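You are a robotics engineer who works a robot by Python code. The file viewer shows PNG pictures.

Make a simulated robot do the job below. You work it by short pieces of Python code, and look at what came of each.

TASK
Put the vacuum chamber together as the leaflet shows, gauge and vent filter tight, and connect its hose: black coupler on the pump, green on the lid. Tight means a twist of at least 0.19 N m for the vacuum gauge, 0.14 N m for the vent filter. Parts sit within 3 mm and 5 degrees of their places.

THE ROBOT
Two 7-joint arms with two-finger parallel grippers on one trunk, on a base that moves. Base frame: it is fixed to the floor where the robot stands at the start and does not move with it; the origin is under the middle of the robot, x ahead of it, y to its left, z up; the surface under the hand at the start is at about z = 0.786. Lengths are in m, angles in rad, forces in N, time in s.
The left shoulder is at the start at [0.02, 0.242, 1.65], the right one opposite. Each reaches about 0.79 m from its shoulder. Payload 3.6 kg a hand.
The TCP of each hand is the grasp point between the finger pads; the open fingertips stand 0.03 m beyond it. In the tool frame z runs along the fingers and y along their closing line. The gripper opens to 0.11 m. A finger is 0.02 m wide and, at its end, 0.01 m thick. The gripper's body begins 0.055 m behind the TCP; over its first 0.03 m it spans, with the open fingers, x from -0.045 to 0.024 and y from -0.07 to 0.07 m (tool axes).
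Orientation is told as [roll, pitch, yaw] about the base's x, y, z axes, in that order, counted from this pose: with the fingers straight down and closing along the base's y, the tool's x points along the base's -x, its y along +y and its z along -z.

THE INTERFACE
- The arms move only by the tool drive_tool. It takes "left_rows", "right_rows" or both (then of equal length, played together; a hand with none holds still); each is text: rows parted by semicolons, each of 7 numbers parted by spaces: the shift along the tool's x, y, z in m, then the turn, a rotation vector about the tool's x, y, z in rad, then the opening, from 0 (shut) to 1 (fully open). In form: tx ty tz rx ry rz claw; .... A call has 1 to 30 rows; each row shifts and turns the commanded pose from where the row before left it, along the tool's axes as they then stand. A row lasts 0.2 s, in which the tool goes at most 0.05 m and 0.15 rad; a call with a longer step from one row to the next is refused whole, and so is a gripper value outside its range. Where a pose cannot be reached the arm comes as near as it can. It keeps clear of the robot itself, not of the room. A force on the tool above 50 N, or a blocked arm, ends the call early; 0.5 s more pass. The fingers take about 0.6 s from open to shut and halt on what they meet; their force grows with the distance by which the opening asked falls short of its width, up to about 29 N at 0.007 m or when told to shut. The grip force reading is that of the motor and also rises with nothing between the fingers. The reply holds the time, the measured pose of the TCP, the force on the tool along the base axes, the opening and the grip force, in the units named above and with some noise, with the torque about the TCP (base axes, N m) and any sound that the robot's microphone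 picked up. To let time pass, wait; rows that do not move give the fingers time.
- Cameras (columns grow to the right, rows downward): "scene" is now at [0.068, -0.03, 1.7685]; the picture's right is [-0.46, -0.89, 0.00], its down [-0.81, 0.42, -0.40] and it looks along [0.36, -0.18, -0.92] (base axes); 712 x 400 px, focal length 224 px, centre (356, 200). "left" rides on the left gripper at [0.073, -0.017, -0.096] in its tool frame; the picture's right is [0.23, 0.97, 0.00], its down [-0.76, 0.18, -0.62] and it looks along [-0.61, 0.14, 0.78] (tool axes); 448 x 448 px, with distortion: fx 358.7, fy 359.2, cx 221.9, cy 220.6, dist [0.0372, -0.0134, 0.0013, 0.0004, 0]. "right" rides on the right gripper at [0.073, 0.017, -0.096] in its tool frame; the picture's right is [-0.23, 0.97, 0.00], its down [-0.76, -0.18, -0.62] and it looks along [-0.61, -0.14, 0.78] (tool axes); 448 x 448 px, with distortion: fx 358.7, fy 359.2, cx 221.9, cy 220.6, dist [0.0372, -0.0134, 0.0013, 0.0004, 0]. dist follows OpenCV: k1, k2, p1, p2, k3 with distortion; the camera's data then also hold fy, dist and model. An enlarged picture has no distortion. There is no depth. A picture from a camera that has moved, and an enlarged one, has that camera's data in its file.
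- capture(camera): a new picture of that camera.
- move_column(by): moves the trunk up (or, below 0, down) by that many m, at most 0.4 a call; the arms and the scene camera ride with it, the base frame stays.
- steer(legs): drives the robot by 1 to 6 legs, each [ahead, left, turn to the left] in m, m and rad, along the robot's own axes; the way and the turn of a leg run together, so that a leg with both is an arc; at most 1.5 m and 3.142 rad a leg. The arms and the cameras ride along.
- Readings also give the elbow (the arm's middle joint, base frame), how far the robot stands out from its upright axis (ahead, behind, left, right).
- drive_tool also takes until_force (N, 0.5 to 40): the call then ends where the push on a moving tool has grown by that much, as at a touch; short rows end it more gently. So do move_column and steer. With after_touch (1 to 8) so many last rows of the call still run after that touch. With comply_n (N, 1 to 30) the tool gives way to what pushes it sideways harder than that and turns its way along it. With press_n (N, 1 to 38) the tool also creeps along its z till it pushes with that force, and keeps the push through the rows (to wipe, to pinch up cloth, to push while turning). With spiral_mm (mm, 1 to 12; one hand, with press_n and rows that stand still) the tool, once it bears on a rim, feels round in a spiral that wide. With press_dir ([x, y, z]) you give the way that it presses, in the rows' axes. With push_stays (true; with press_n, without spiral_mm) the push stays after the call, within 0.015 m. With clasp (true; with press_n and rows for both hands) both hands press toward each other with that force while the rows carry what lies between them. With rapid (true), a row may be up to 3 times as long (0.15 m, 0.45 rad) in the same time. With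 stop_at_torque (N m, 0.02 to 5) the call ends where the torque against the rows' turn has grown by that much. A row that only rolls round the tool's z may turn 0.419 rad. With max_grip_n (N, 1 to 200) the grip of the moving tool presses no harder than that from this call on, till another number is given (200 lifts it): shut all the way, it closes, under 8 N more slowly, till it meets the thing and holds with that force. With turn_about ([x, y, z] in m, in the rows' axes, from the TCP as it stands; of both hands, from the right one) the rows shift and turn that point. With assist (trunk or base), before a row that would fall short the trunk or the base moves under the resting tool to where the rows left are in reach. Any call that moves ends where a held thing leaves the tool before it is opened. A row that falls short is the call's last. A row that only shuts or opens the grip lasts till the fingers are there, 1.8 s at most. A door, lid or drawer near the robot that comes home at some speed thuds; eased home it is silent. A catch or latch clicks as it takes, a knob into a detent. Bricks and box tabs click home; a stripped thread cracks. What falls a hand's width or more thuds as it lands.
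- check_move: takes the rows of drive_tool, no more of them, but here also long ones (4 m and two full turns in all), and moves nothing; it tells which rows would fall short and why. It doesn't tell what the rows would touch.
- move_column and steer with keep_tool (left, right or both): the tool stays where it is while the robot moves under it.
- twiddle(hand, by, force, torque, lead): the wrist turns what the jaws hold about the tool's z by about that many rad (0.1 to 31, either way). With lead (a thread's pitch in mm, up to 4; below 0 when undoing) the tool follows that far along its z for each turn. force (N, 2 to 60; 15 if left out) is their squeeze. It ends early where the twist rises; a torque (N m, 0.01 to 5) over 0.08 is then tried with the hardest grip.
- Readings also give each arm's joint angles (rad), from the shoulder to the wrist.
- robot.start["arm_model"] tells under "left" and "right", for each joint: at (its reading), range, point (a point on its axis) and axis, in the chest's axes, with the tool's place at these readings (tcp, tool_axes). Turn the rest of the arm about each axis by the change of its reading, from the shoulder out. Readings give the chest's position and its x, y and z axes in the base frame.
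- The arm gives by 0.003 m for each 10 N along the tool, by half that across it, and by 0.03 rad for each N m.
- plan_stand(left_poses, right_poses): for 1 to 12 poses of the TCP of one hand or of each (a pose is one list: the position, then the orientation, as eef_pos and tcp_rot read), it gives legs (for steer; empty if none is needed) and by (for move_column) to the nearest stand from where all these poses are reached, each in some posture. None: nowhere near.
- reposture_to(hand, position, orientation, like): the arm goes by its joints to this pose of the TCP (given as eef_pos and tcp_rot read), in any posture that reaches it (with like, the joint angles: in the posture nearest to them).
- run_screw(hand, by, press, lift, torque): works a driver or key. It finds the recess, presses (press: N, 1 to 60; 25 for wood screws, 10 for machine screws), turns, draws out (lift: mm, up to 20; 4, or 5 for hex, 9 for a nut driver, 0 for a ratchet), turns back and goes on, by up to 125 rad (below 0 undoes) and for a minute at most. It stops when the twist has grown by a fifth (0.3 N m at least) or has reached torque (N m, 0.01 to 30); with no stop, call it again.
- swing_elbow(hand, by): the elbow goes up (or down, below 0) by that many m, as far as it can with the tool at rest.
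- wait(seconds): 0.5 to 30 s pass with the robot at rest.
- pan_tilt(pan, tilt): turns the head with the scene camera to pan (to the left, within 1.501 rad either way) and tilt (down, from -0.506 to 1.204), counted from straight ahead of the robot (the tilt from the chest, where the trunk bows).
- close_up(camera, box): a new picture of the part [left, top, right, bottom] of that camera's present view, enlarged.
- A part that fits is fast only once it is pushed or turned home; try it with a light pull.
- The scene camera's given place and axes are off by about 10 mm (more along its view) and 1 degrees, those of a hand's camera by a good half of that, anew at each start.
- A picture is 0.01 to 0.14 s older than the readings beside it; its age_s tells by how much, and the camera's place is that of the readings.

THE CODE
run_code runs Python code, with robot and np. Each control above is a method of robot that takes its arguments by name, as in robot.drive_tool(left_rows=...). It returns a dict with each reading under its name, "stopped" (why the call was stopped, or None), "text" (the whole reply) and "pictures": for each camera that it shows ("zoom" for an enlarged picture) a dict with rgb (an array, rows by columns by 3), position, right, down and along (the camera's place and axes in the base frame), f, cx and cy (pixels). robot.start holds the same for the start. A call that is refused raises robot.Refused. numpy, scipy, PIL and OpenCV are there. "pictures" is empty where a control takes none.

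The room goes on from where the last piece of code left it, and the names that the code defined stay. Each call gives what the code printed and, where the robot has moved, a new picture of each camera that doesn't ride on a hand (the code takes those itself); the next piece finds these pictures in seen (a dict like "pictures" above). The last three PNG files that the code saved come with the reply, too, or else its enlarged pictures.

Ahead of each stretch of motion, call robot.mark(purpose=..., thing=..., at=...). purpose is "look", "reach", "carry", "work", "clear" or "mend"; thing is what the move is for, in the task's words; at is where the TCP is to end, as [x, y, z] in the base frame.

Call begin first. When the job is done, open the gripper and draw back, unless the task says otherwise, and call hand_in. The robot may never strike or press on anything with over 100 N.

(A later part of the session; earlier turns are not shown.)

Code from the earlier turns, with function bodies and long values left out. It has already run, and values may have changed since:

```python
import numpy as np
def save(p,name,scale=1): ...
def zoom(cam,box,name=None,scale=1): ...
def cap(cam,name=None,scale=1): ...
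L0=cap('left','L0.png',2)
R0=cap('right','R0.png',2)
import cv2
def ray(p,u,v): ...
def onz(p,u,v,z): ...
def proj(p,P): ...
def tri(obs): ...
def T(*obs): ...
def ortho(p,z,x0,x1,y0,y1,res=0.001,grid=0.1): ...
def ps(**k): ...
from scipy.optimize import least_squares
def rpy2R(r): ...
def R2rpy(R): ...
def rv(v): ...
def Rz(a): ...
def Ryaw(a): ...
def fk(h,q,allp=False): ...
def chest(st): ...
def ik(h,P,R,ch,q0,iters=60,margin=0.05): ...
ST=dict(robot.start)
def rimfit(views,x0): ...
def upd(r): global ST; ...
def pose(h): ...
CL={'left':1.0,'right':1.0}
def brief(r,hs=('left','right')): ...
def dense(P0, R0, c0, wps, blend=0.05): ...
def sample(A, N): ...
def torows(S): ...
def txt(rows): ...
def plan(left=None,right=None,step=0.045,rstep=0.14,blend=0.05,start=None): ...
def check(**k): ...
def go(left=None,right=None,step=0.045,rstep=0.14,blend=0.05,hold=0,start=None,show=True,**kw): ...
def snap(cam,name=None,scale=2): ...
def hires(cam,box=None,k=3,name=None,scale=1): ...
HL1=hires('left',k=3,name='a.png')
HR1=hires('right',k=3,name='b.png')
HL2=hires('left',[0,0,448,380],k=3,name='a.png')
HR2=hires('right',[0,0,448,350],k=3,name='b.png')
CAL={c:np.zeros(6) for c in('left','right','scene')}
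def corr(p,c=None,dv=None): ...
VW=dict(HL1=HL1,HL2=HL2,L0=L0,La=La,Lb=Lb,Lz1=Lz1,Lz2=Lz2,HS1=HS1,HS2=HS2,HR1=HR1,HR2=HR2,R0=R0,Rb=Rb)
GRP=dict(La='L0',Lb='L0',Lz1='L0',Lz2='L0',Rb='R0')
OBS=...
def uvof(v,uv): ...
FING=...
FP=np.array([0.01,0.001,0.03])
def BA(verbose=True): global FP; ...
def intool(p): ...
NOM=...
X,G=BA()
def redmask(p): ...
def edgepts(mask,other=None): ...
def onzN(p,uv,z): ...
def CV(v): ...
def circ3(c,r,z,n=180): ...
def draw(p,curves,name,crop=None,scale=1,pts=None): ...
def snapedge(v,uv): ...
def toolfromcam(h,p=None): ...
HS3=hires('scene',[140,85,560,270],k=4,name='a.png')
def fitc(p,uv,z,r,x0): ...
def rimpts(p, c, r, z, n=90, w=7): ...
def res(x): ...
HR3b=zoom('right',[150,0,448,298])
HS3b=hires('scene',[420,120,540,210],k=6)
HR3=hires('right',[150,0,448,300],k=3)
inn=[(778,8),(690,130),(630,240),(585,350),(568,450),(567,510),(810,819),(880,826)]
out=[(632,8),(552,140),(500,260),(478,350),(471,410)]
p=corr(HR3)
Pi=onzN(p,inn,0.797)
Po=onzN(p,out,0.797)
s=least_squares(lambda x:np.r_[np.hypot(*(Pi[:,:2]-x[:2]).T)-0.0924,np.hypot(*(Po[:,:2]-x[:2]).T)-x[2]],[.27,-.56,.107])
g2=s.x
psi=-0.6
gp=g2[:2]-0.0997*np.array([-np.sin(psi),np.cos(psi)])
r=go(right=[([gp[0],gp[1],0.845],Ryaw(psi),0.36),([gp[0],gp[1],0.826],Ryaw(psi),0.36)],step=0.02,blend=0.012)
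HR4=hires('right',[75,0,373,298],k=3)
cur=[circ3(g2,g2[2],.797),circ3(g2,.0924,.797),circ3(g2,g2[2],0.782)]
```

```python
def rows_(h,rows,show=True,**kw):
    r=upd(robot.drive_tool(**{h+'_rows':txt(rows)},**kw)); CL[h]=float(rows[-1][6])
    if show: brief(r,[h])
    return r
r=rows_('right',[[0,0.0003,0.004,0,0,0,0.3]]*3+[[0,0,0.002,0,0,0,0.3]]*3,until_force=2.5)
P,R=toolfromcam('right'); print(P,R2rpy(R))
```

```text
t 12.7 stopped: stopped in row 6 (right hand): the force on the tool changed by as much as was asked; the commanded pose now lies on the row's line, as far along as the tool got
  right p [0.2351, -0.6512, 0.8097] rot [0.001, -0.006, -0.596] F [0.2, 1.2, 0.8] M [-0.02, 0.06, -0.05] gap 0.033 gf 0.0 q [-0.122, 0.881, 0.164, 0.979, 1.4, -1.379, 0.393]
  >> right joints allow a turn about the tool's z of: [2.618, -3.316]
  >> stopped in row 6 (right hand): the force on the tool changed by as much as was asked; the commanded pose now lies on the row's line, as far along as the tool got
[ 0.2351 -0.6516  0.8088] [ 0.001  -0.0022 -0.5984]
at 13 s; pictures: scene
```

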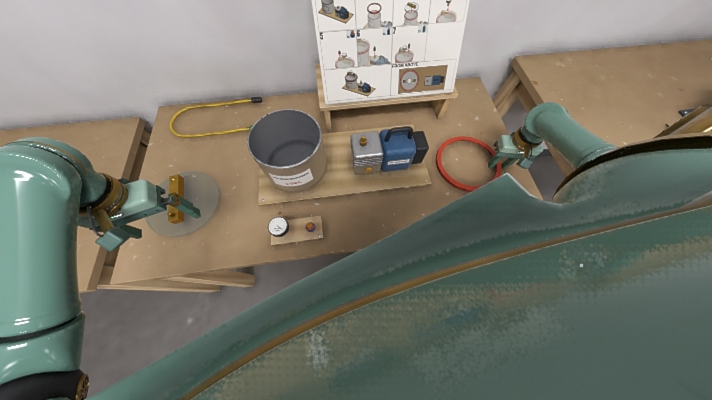

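```python
r=rows_('right',[[0,0,-0.0015,0,0,0,0.22],[0,0,0,0,0,0,0.0],[0,0,0,0,0,0,0.0]])
P,R=toolfromcam('right'); print(P,R2rpy(R)); GRASP_G=(P,R)
HR5=hires('right',[75,0,373,298],k=3,name='a.png'); VW['HR4']=HR4; VW['HR5']=HR5
import inspect
ZT=(0.7795,0.001)
def BA(verbose=True):
    global FP
    names=list(OBS); groups=sorted({GRP.get(v,v) for o in OBS.values() for v in o}); cams=['left','right','scene']
    X0=[]
    for n in names:
        ob=[(corr(VW[v]),*uvof(v,uv)) for v,uv in OBS[n].items()]
        X0.append(onz(*ob[0],ZT[0]) if n[0]=='t' else tri(ob)[0])
    x0=np.r_[np.concatenate([CAL[c] for c in cams]),np.zeros(6*len(groups)),ZT[0],FP,np.ravel(X0)]
    ng=len(groups)
    def unpack(x): return dict(zip(cams,x[:18].reshape(3,6))),dict(zip(groups,x[18:18+6*ng].reshape(-1,6))),x[18+6*ng],x[19+6*ng:22+6*ng],dict(zip(names,x[22+6*ng:].reshape(-1,3)))
    def res(x,lab=None):
        C,G,zt,fp,X=unpack(x); out=[]
        V={v:corr(VW[v],C[VW[v]['cam']],G[GRP.get(v,v)]) for v in {v for o in OBS.values() for v in o}}
        for n in names:
            for v,uv in OBS[n].items():
                e=(proj(V[v],X[n])[0]-uvof(v,uv))/V[v]['f']/0.0013; out+=list(e)
                if lab is not None: lab.append((n,v,np.round(e,1)))
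            if n[0]=='t': out.append((X[n][2]-zt)/0.0002)
        for v,(sx,sy,gap),uv in FING:
            h=VW[v]['cam']; q=dict(VW[v]); q.update(NOM[h]); q=corr(q,C[h])
            e=(proj(q,[sx*fp[0],sy*(gap/2+fp[1]),fp[2]])[0]-uvof(v,uv))/q['f']/0.002; out+=list(e)
            if lab is not None: lab.append(('fing',v,np.round(e,1)))
        out+=list((fp-[0.01,0.001,0.03])/[0.001,0.001,0.0007])
        for c in cams: out+=list(C[c]/(np.r_[[.007,.007,.015],[.012]*3] if c=='scene' else np.r_[.004,.004,.009,[.007]*3]))
        for g in groups: out+=list(G[g]/np.r_[[.0004]*3,[.001]*3])
        out.append((zt-ZT[0])/ZT[1])
        return np.array(out)
    s=least_squares(res,x0,loss='soft_l1',f_scale=2,x_scale=0.001,max_nfev=15)
    C,G,zt,FP,X=unpack(s.x); lab=[]; res(s.x,lab)
    cov=np.linalg.inv(s.jac.T@s.jac); sd=np.sqrt(np.diag(cov))
    for i,c in enumerate(cams): CAL[c]=C[c]; print(c,C[c],'+-',sd[6*i:6*i+6])
    print('zt',zt,'fp',FP,'rms',np.sqrt(np.mean(s.fun**2)))
    print('big',[l for l in lab if np.abs(l[2]).max()>2.2])
    if verbose:
        for n in names:
            if n[0]!='t': print(n,X[n])
    return X,G
# mean mount in the tool frame: the stated one, refined by the readings
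for h,ps_ in(('left',(L0,HL1,HL2)),('right',(R0,HR1,HR2,HR3,HR4,HR5))): print(h,np.mean([intool(p)['position'] for p in ps_],0))
NOM['left']['position']=np.array([0.073,-0.0167,-0.096]); NOM['right']['position']=np.array([0.073,0.0167,-0.096])
VW['HR3']=HR3
OBS['tw2']['HS3']=(1266.7,298); OBS['tw4']['HS3']=(1322.7,265); OBS['tbrown']['HS3']=(1365,194); OBS['tw1']['HS3']=(1278.3,159.3); OBS['screwNR']['HS3']=(1144.7,380.3)
OBS['screwNL']['HS3']=(491,460); OBS['gauge']['HS3']=(548,562); OBS['pnip']['HS3']=(893,207); OBS['tstain']['HS3']=(561,512); OBS['tJ']['HS3']=(76,86); OBS['tH']['HS3']=(385,113); OBS['tB']['HS3']=(217,364); OBS['tC']['HS3']=(123,323); OBS['label1']['HS3']=(515,352)
OBS['tsm']=dict(HR2=(810,402),HR3=(406,579),HR4=(366,570))
OBS['tsn']=dict(HR3=(156,255),HR4=(9,186))
OBS['tbig']['HR4']=(403,594) if False else OBS['tbig']['HR2']; OBS['tbig'].pop('HR4')
X,G=BA()
```

```text
t 13.9 stopped: None
  right p [0.2347, -0.6518, 0.8117] rot [0.0, -0.005, -0.596] F [0.9, 0.3, 0.4] M [-0.06, 0.04, 0.0] gap 0.0136 gf 28.6 q [-0.136, 0.885, 0.168, 0.998, 1.401, -1.384, 0.405]
  >> right joints allow a turn about the tool's z of: [2.618, -3.316]
[ 0.2352 -0.6508  0.8116] [-0.0016 -0.0029 -0.5959]
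left [ 0.0733 -0.0153 -0.0959]
right [ 0.0735  0.0173 -0.0966]
left [-0.0014 -0.0048  0.014   0.0006 -0.014   0.0027] +- [0.0004 0.0005 0.0007 0.0019 0.0022 0.0014]
right [-0.001  -0.0019 -0.0028  0.001  -0.0014  0.004 ] +- [0.0004 0.0005 0.0009 0.0023 0.0023 0.0015]
scene [-0.0066 -0.0014  0.0087 -0.0033  0.0154  0.009 ] +- [0.0015 0.0015 0.0011 0.0019 0.0016 0.0014]
zt 0.7799523881765371 fp [0.0097 0.001  0.0301] rms 0.5223402168445448
big [('tspot', 'HS2', array([-0.9, -2.5]))]
screwNL [0.4795 0.0944 0.7919]
screwNR [ 0.3005 -0.3991  0.7941]
screwFR [ 0.5072 -0.4741  0.7934]
pnip [ 0.4532 -0.2423  0.9306]
gauge [0.3573 0.0743 0.8453]
studG [0.5873 0.3143 0.8396]
studF [0.6454 0.303  0.8396]
studN [0.5273 0.3248 0.8486]
label1 [0.4866 0.0342 0.8984]
label2 [0.4868 0.0341 0.8384]
at 14 s; pictures: scene, a.png
```

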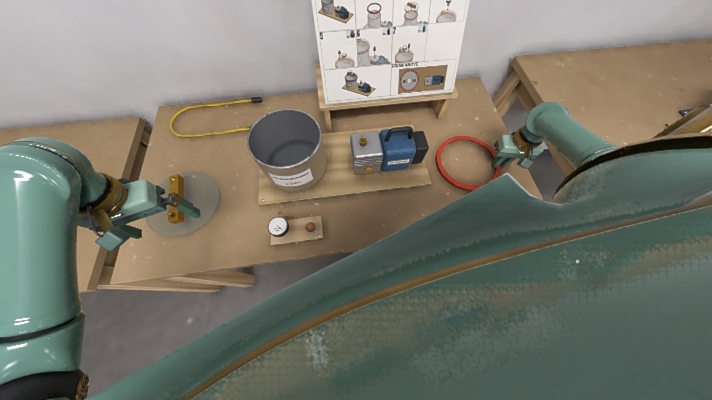

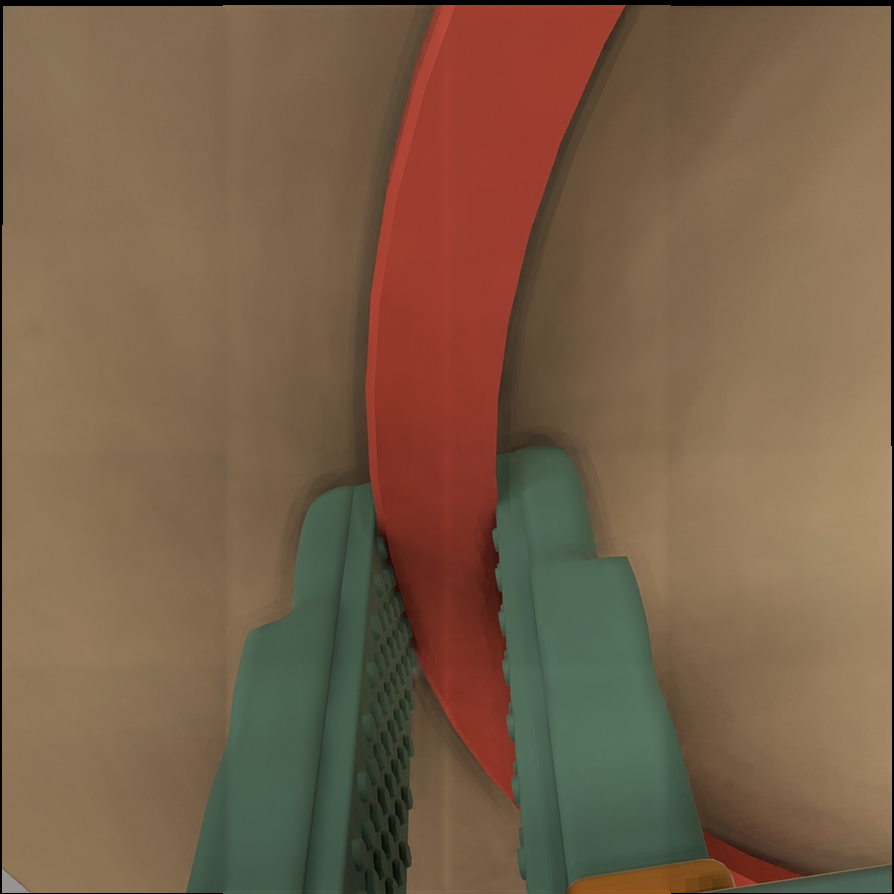

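```python
RV={v:CV(v) for v in('HS1','HS2','HS3','Lb')}
RP={v:rimpts(p,[.5455,-.047],.096,.943,w=3) for v,p in RV.items()}
def res(x): return np.concatenate([np.hypot(*(onzN(RV[v],RP[v],x[2])[:,:2]-x[:2]).T)-x[3] for v in RV])
s=least_squares(res,[.5455,-.047,.943,.096],loss='cauchy',f_scale=0.0005); print('pot inner',s.x,np.median(np.abs(s.fun)))
pot=s.x
for v in RV: 
    P=onzN(RV[v],RP[v],pot[2]); s=least_squares(lambda x:np.hypot(*(P[:,:2]-x[:2]).T)-x[2],[.5455,-.047,.096],loss='cauchy',f_scale=0.0005); print(v,s.x)
_pose=pose
def pose(h): return toolfromcam(h)
psi=-0.6
tp=pot[:2]-0.1*np.array([-np.sin(psi),np.cos(psi)]); print(tp)
P,R=pose('right')
wp=[([P[0],P[1],0.93],None),([P[0]+0.02,P[1]+0.05,1.02],None),([tp[0],tp[1]-0.02,1.02],Ryaw(psi)),([tp[0],tp[1],0.99],Ryaw(psi))]
check(right=wp)
for z in(1.02,0.96): print(ik('right',[tp[0],tp[1],z],Ryaw(psi),chest(ST),ST['right_joint angles']))
```

```text
pot inner [ 0.5457 -0.0467  0.9421  0.096 ] 0.00017793326272642906
HS1 [ 0.5458 -0.0468  0.096 ]
HS2 [ 0.5457 -0.0466  0.096 ]
HS3 [ 0.5457 -0.0466  0.0961]
Lb [ 0.5455 -0.047   0.096 ]
[ 0.4892 -0.1293]
20 rows: every row is in reach
(array([ 1.0091,  0.3866, -1.0163,  1.5084,  1.7735, -2.2344,  2.293 ]), 5.7886806499663684e-05)
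(array([ 0.7298,  0.1985, -0.6741,  1.4082,  1.4182, -2.3278,  2.0945]), 5.238247556107189e-05)
at 14 s; pictures: scene
```

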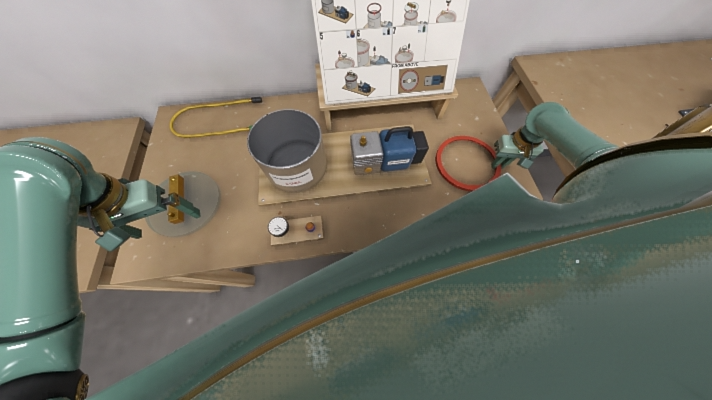

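```python
robot.mark(purpose='carry',thing='gasket',at=[float(tp[0]),float(tp[1]),0.965])
r=go(right=wp,step=0.04)
HS4=hires('scene',[225,85,355,185],k=6,name='a.png',scale=2); HR6=hires('right',[0,0,448,330],k=3,name='b.png')
```

```text
22 rows
t 19.3 stopped: None
  right p [0.4892, -0.1308, 0.9903] rot [-0.005, -0.003, -0.599] F [-0.2, 0.2, -1.5] M [-0.1, 0.06, -0.05] gap 0.0136 gf 28.8 q [0.874, 0.316, -0.869, 1.463, 1.63, -2.288, 2.22]
  >> right joints allow a turn about the tool's z of: [0.698, -5.236]
  err right [-0.0003 -0.0014 -0.0003] [-0.0048  0.0016  0.0017]
at 19 s; pictures: scene, a.png, b.png
```

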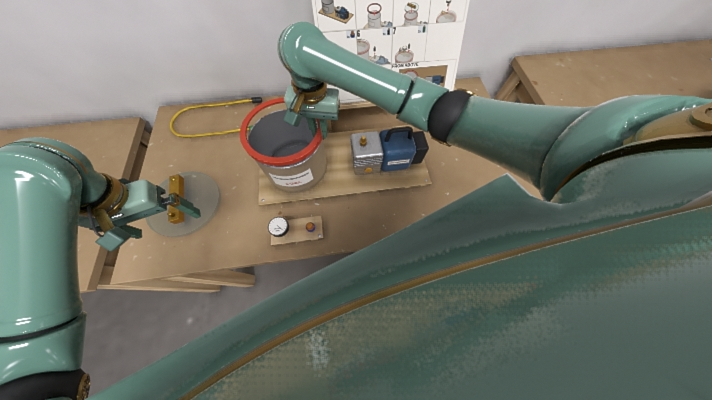

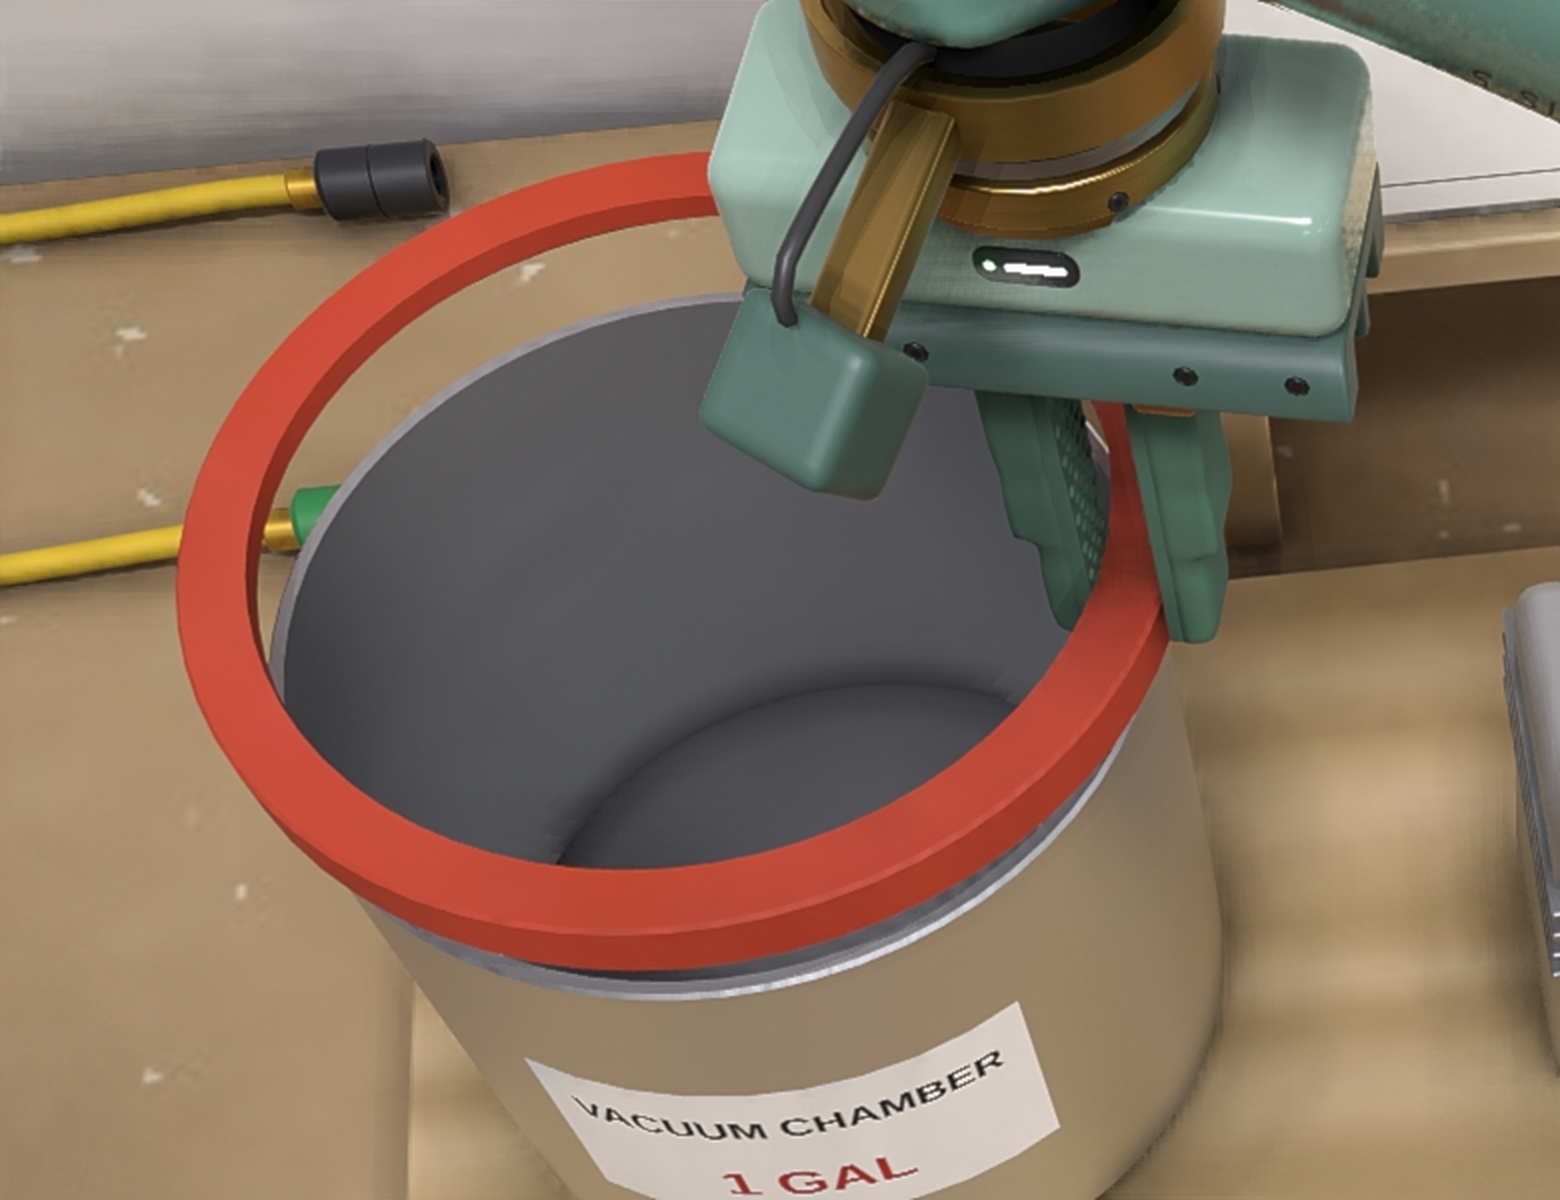

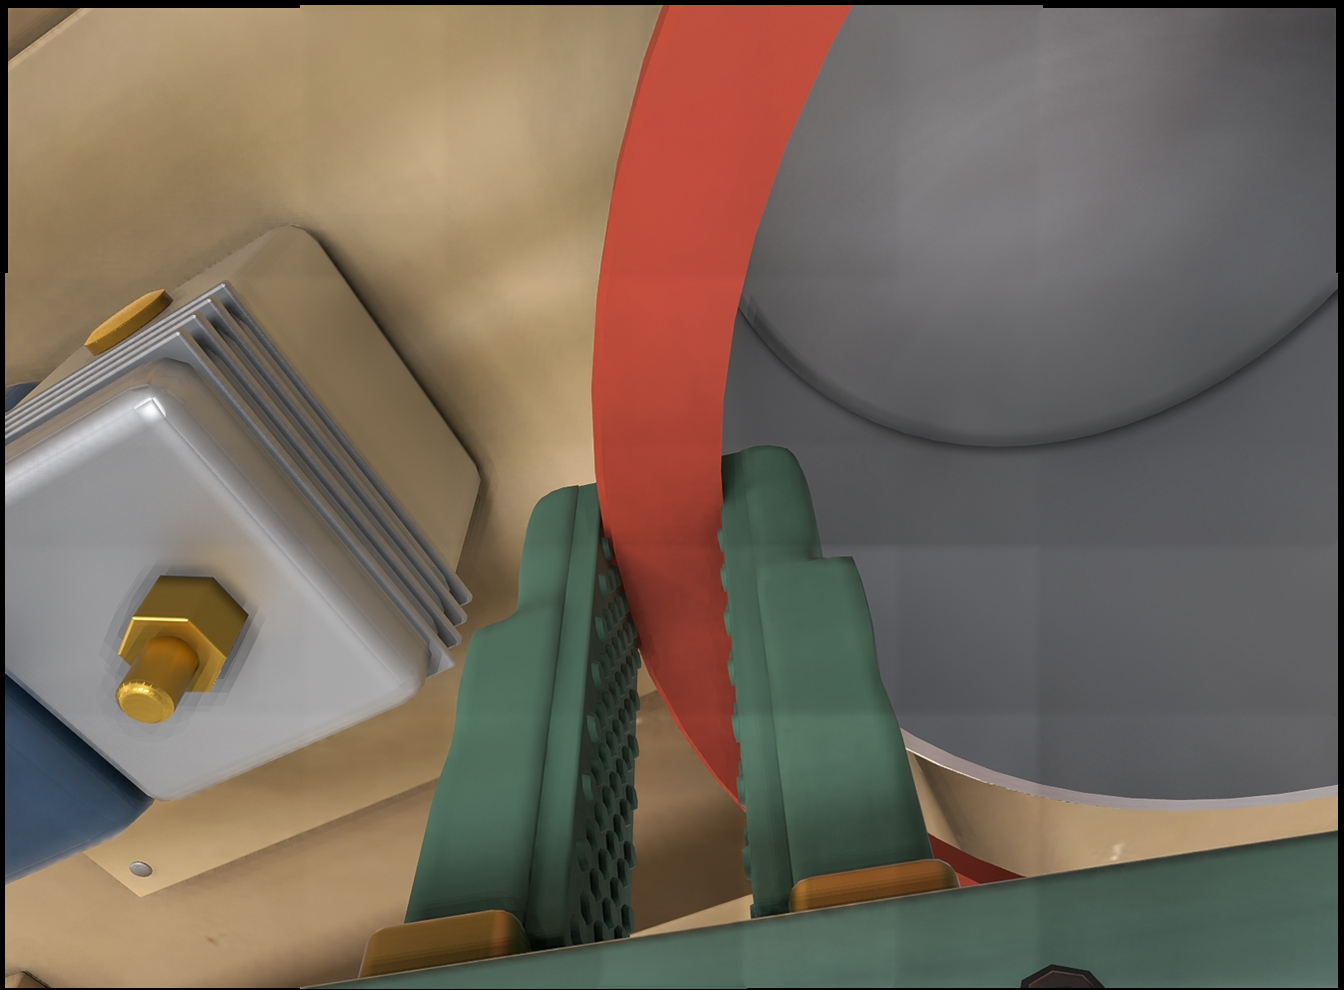

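```python
from scipy.spatial import cKDTree
def ringedges(p,step=6):
    a=cv2.GaussianBlur(p['rgb'],(0,0),0.7).astype(float); red=(a[...,0]-1.0*a[...,1])/(a.sum(2)+30)
    m=red>0.17
    green=(a[...,1]>a[...,0]+8)|(a.sum(2)<15); green=cv2.dilate(green.astype(np.uint8),np.ones((11,11)))>0
    e=edgepts(m); e=e[~green[e[:,1].astype(int),e[:,0].astype(int)]]
    H,W=m.shape; e=e[(e[:,0]>10)&(e[:,1]>10)&(e[:,0]<W-10)&(e[:,1]<H-10)]
    return e[::step]
def circN(c,n,r,h=0,N=1440):
    n=np.array(n)/np.linalg.norm(n); a=np.cross(n,[0,1,0]); a/=np.linalg.norm(a); b=np.cross(n,a); t=np.linspace(0,2*np.pi,N)
    return np.array(c)+h*n+r*(np.cos(t)[:,None]*a+np.sin(t)[:,None]*b)
def cdist(p,uv,c,n,r,h):
    # distance in the circle's plane
    n=np.array(n)/np.linalg.norm(n); o=np.array(p['position']); cc=np.array(c)+h*n
    d=np.array(p['along'])[None]+((uv[:,0]-p['cx'])/p['f'])[:,None]*np.array(p['right'])+((uv[:,1]-p['cy'])/p['f'])[:,None]*np.array(p['down'])
    P=o+d*(((cc-o)@n)/(d@n))[:,None]
    return np.linalg.norm(P-cc,axis=1)-r
def ringfit(views,x0,fix=None):
    Es=[(p,ringedges(p)) for p in views]
    def res(x):
        c=x[:3]; n=[x[3],x[4],1]; o=[]
        for p,e in Es:
            do=np.minimum(cdist(p,e,c,n,x[5],0),cdist(p,e,c,n,x[5],-x[7])); di=np.maximum(cdist(p,e,c,n,x[6],0),cdist(p,e,c,n,x[6],-x[8]))
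            o.append(np.where(np.abs(do)<np.abs(di),do,di))
        o.append((x[5:]-np.array(x0[5:]))*(fix if fix else 0.3))
        return np.concatenate(o)
    s=least_squares(res,x0,loss='cauchy',f_scale=0.0004); print('ring',s.x,np.median(np.abs(s.fun))); return s.x
rg=ringfit([corr(HS4),corr(HR6)],[.5457,-.0467,.974,0,0,.1075,.0924,.014,.006])
ringfit([corr(HS4)],rg,fix=30)
for p in (HS4,HR6):
    q=corr(p); pts=rimpts(q,pot,.096,pot[2],w=3,n=360)
    a=p['rgb'].astype(int); ok=[]
    for u,v in pts:
        w=a[int(v)-4:int(v)+5,int(u)-4:int(u)+5].reshape(-1,3); ok.append(np.abs(w[:,0]-w[:,1]).max()<14)
    pts=pts[np.array(ok)]; P=onzN(q,pts,pot[2]); d=np.hypot(*(P[:,:2]-pot[:2]).T)-.096; an=np.degrees(np.arctan2(P[:,1]-pot[1],P[:,0]-pot[0]))
    print(np.c_[an,d*1000][::max(1,len(d)//14)].round(1).tolist())
cur=[circN(rg[:3],[rg[3],rg[4],1],rg[5],0,200),circN(rg[:3],[rg[3],rg[4],1],rg[6],0,200),circN(rg[:3],[rg[3],rg[4],1],rg[5],-rg[7],200),circ3(pot,.096,pot[2])]
draw(corr(HS4),cur,'a.png',scale=2); draw(corr(HR6),cur,'b.png')
print(pose('right')[0]); print(tri([(corr(HR6),146,706),(CV('Rb'),525/2,703/2),(CV('HS3'),893,207)]))
```

```text
ring [ 0.5452 -0.0491  0.976   0.0001 -0.0018  0.1063  0.0919  0.0146  0.0051] 0.0001659532969111588
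ring [ 0.5426 -0.0494  0.9791  0.0075  0.0029  0.1063  0.0919  0.0146  0.0051] 0.00015116160604318474
[[37.0, -0.1], [52.0, -0.1], [56.0, -0.1], [60.0, 0.1], [64.0, 0.2], [68.0, -0.3], [154.0, 0.5], [158.0, 0.3], [162.0, 3.0], [166.0, 0.6], [170.0, 2.9], [174.0, 3.0], [178.0, 2.9], [-177.0, 3.0], [-167.0, 3.0]]
[[-62.0, -1.2], [-59.0, -1.3], [-57.0, -1.3], [-55.0, -1.3], [-53.0, -1.4], [-51.0, -1.6], [-49.0, -1.5], [-47.0, -1.5], [-45.0, -1.7], [-43.0, -1.5], [-41.0, -1.8], [-39.0, -1.9], [-37.0, -1.9], [-35.0, -2.0], [-33.0, -2.1]]
[ 0.4889 -0.1307  0.9897]
(array([ 0.4531, -0.2422,  0.9305]), [0.0005323160827242022, 7.688297393785476e-05, 0.0005125507740269884])
at 19 s; pictures: a.png, b.png
```

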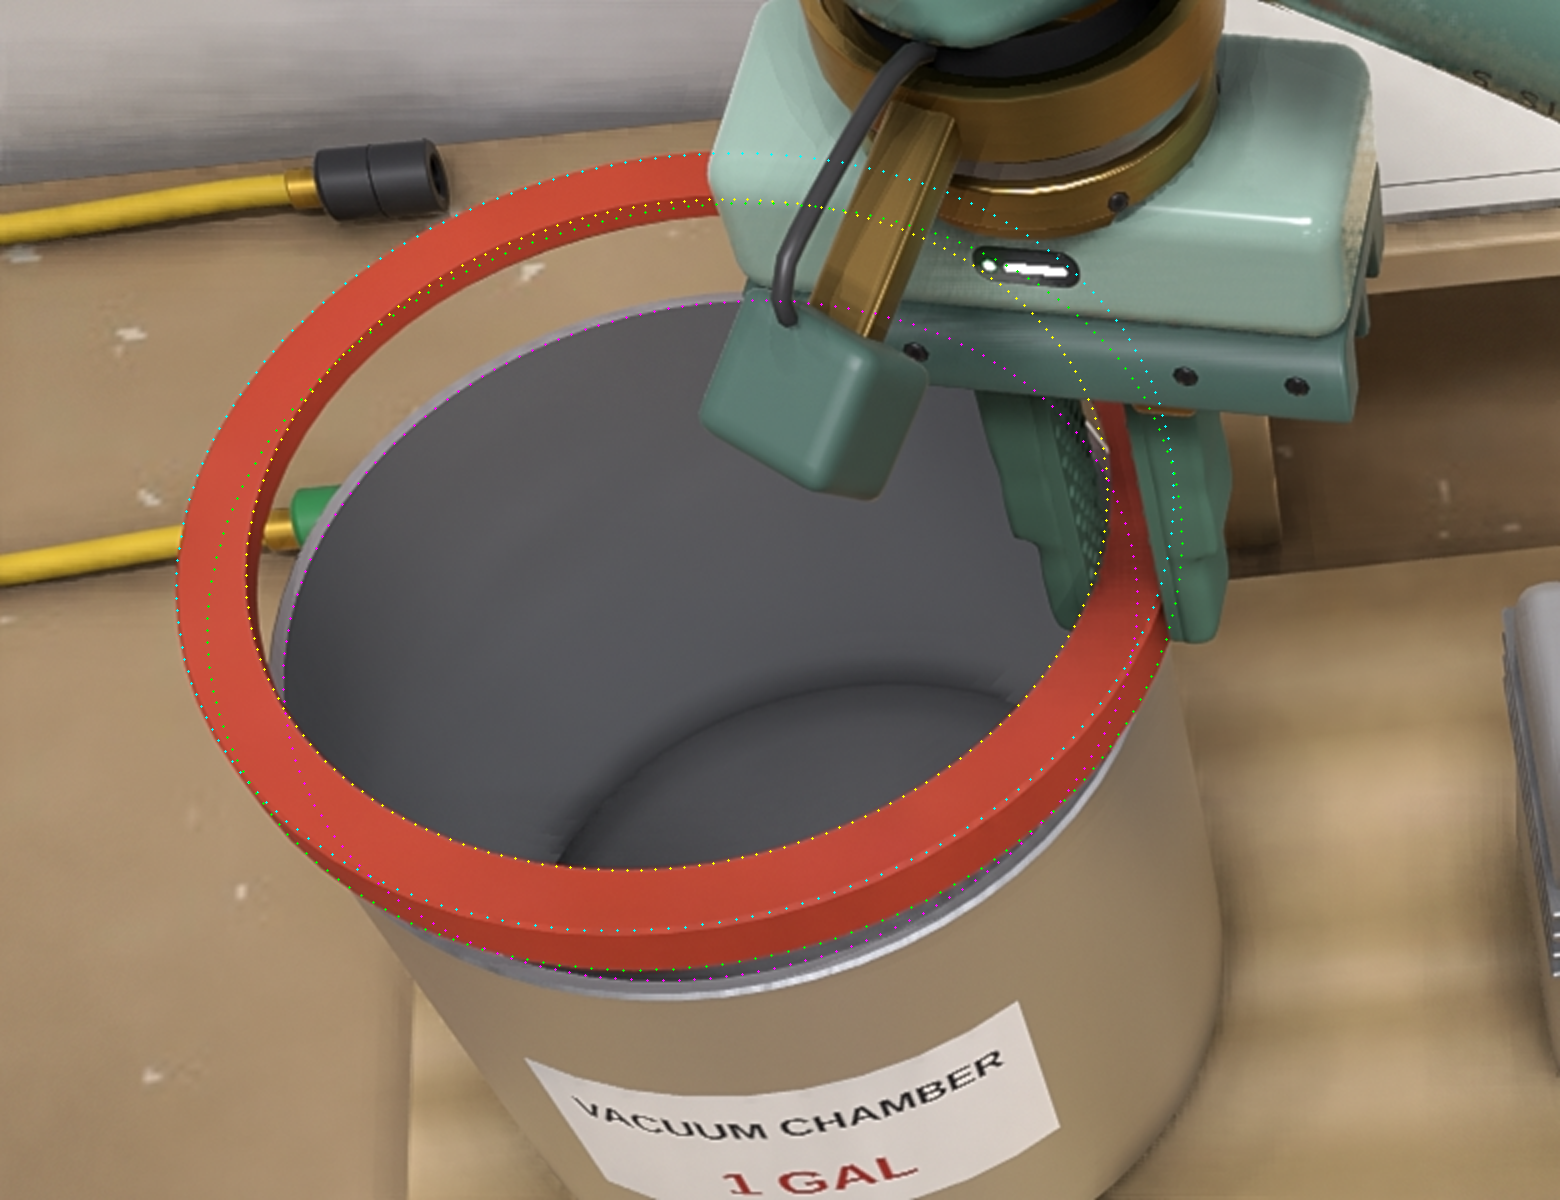

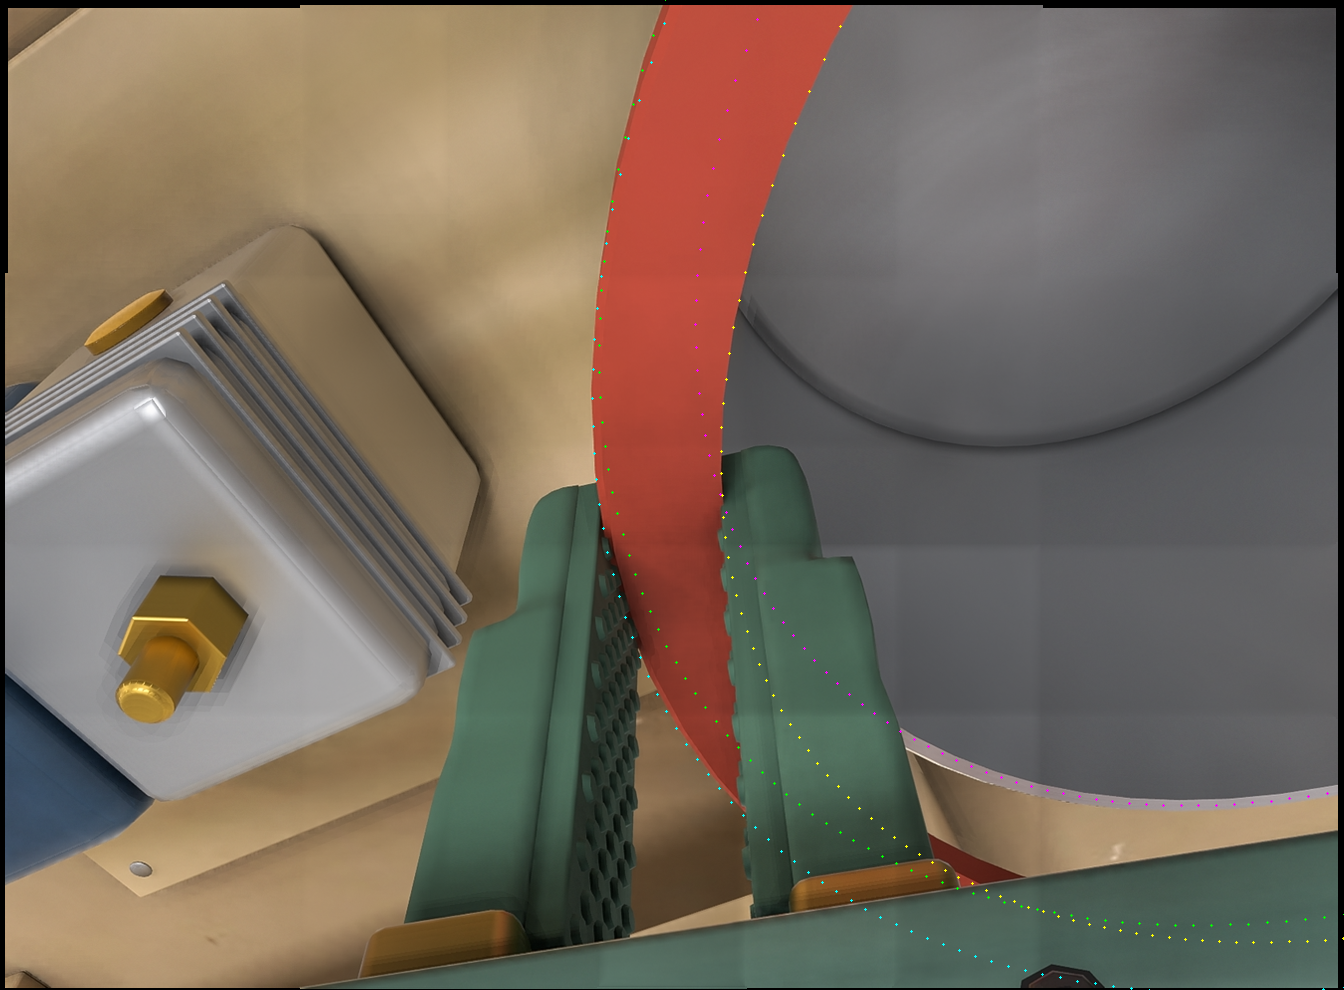

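```python
P,R=pose('right')
tg=P+np.array([0.0005,0.0023,0])
rs,Ss=plan(right=[([tg[0],tg[1],0.980],R),([tg[0],tg[1],0.956],R)],step=0.005,blend=0.003)
r=rows_('right',rs['right'],until_force=4)
P,R=pose('right'); print(P,R2rpy(R))
HS5=hires('scene',[225,85,355,185],k=6); HR7=hires('right',[150,0,448,330],k=3)
rg=ringfit([corr(HS5),corr(HR7)],[.5457,-.0467,P[2]-0.0137,0,0,.1063,.0919,.0146,.0051],fix=30)
cur=[circ3(pot,.1063,pot[2]+.005),circ3(pot,.0919,pot[2]+.005)]
draw(corr(HS5),cur,'a.png',scale=2); draw(corr(HR7),cur,'b.png')
```

```text
t 21.2 stopped: stopped in row 7 (right hand): the force on the tool changed by as much as was asked; the commanded pose now lies on the row's line, as far along as the tool got
  right p [0.4914, -0.1293, 0.9734] rot [0.0, 0.0, -0.6] F [0.2, 0.3, -0.6] M [-0.09, 0.06, 0.03] gap 0.0136 gf 29.0 q [0.85, 0.298, -0.867, 1.426, 1.559, -2.225, 2.155]
  >> right joints allow a turn about the tool's z of: [1.222, -5.061]
  >> stopped in row 7 (right hand): the force on the tool changed by as much as was asked; the commanded pose now lies on the row's line, as far along as the tool got
[ 0.4907 -0.1278  0.9744] [-0.0006  0.0006 -0.5992]
ring [ 0.5483 -0.0464  0.9583  0.0029 -0.0063  0.1071  0.0924  0.0143  0.0051] 0.00010452532850003388
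at 21 s; pictures: scene, a.png, b.png
```

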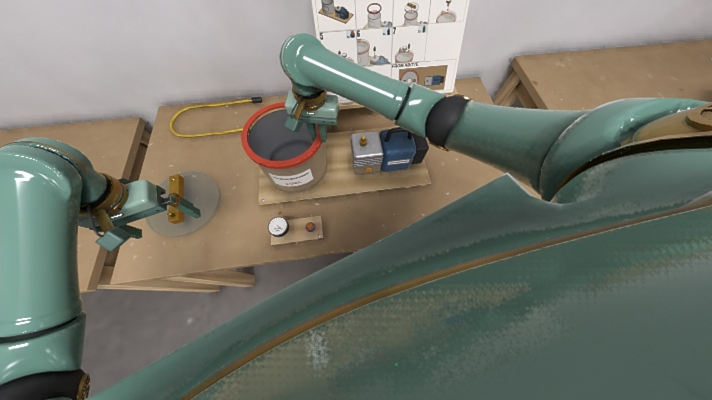

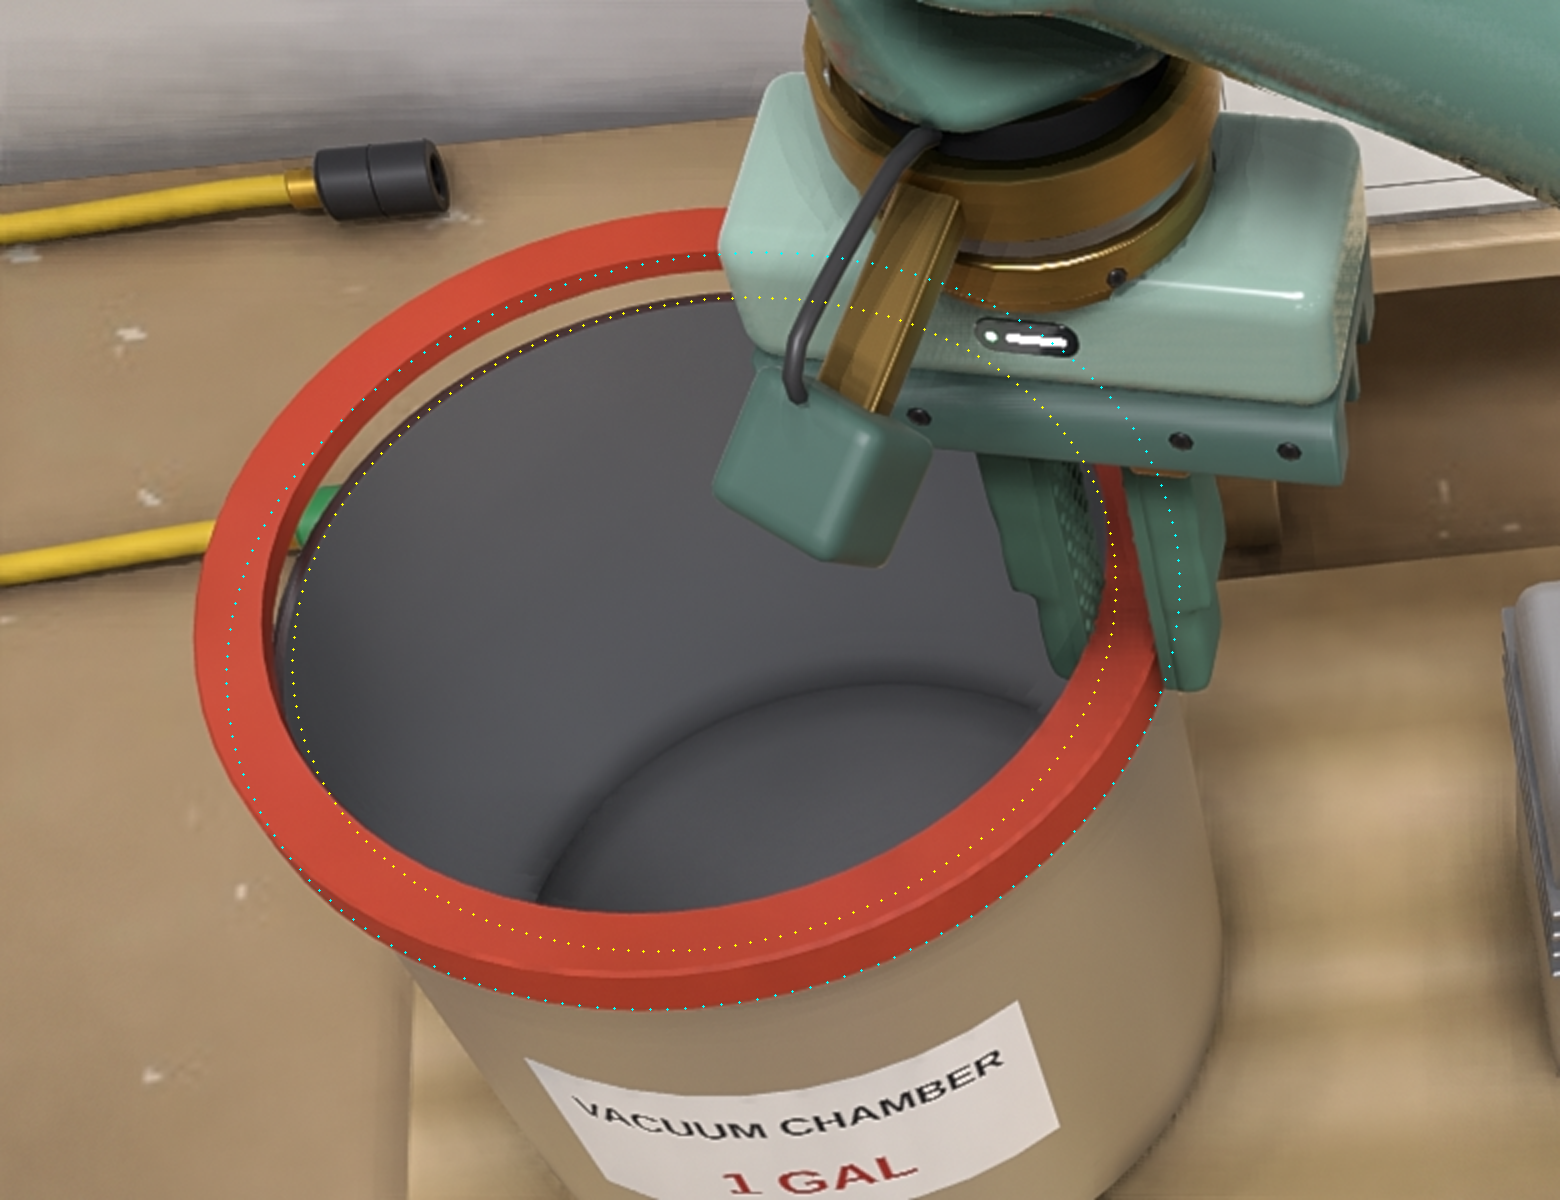

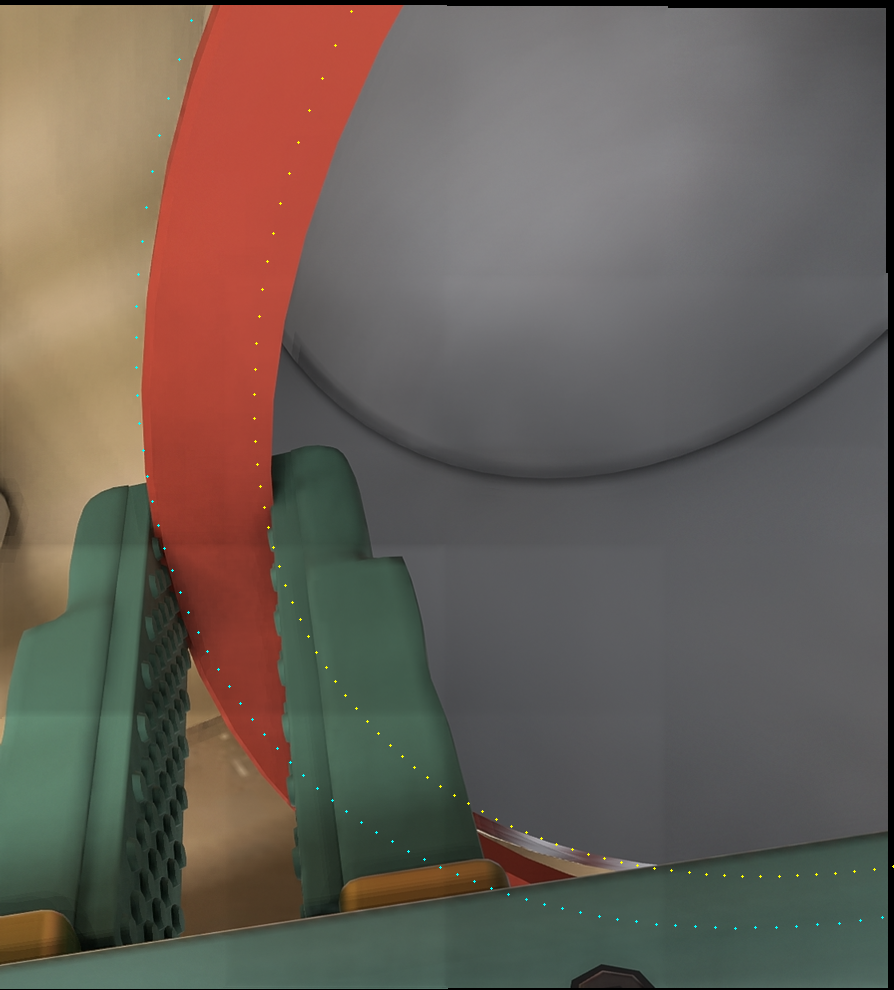

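```python
def rel(h,dP,dR=(0,0,0),claw=None,R=None):
    R=pose(h)[1] if R is None else R
    return list(np.r_[R.T@np.array(dP,float),R.T@np.array(dR,float),CL[h] if claw is None else claw])
P,R=pose('right')
rows=[rel('right',[-0.0014,-0.0002,0],R=R)]*2+[rel('right',[0,0,-0.002],R=R)]*8
r=rows_('right',rows,until_force=6)
P,R=pose('right'); print(P,R2rpy(R))
HS5=hires('scene',[225,85,355,185],k=6); HR7=hires('right',[150,0,448,330],k=3)
rg=ringfit([corr(HS5),corr(HR7)],[.5457,-.0467,P[2]-0.016,0,0,.107,.0923,.0146,.0051],fix=30)
cur=[circ3(pot,.107,pot[2]+.005),circ3(pot,.0923,pot[2]+.005)]
draw(corr(HS5),cur,'a.png',scale=2); draw(corr(HR7),cur,'b.png')
```

```text
t 23.5 stopped: stopped in row 9 (right hand): the force on the tool changed by as much as was asked; the commanded pose now lies on the row's line, as far along as the tool got
  right p [0.4886, -0.1279, 0.9637] rot [0.002, -0.002, -0.595] F [-1.8, -0.6, 2.3] M [-0.07, -0.04, 0.05] gap 0.0136 gf 29.9 q [0.831, 0.3, -0.869, 1.426, 1.527, -2.197, 2.135]
  >> right joints allow a turn about the tool's z of: [0.873, -5.061]
  >> stopped in row 9 (right hand): the force on the tool changed by as much as was asked; the commanded pose now lies on the row's line, as far along as the tool got
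[ 0.4874 -0.1293  0.9648] [ 0.0007 -0.0022 -0.5957]
ring [ 0.544  -0.0468  0.9508  0.0023 -0.0063  0.107   0.0925  0.0146  0.0051] 0.00010753522844887675
at 24 s; pictures: scene, a.png, b.png
```

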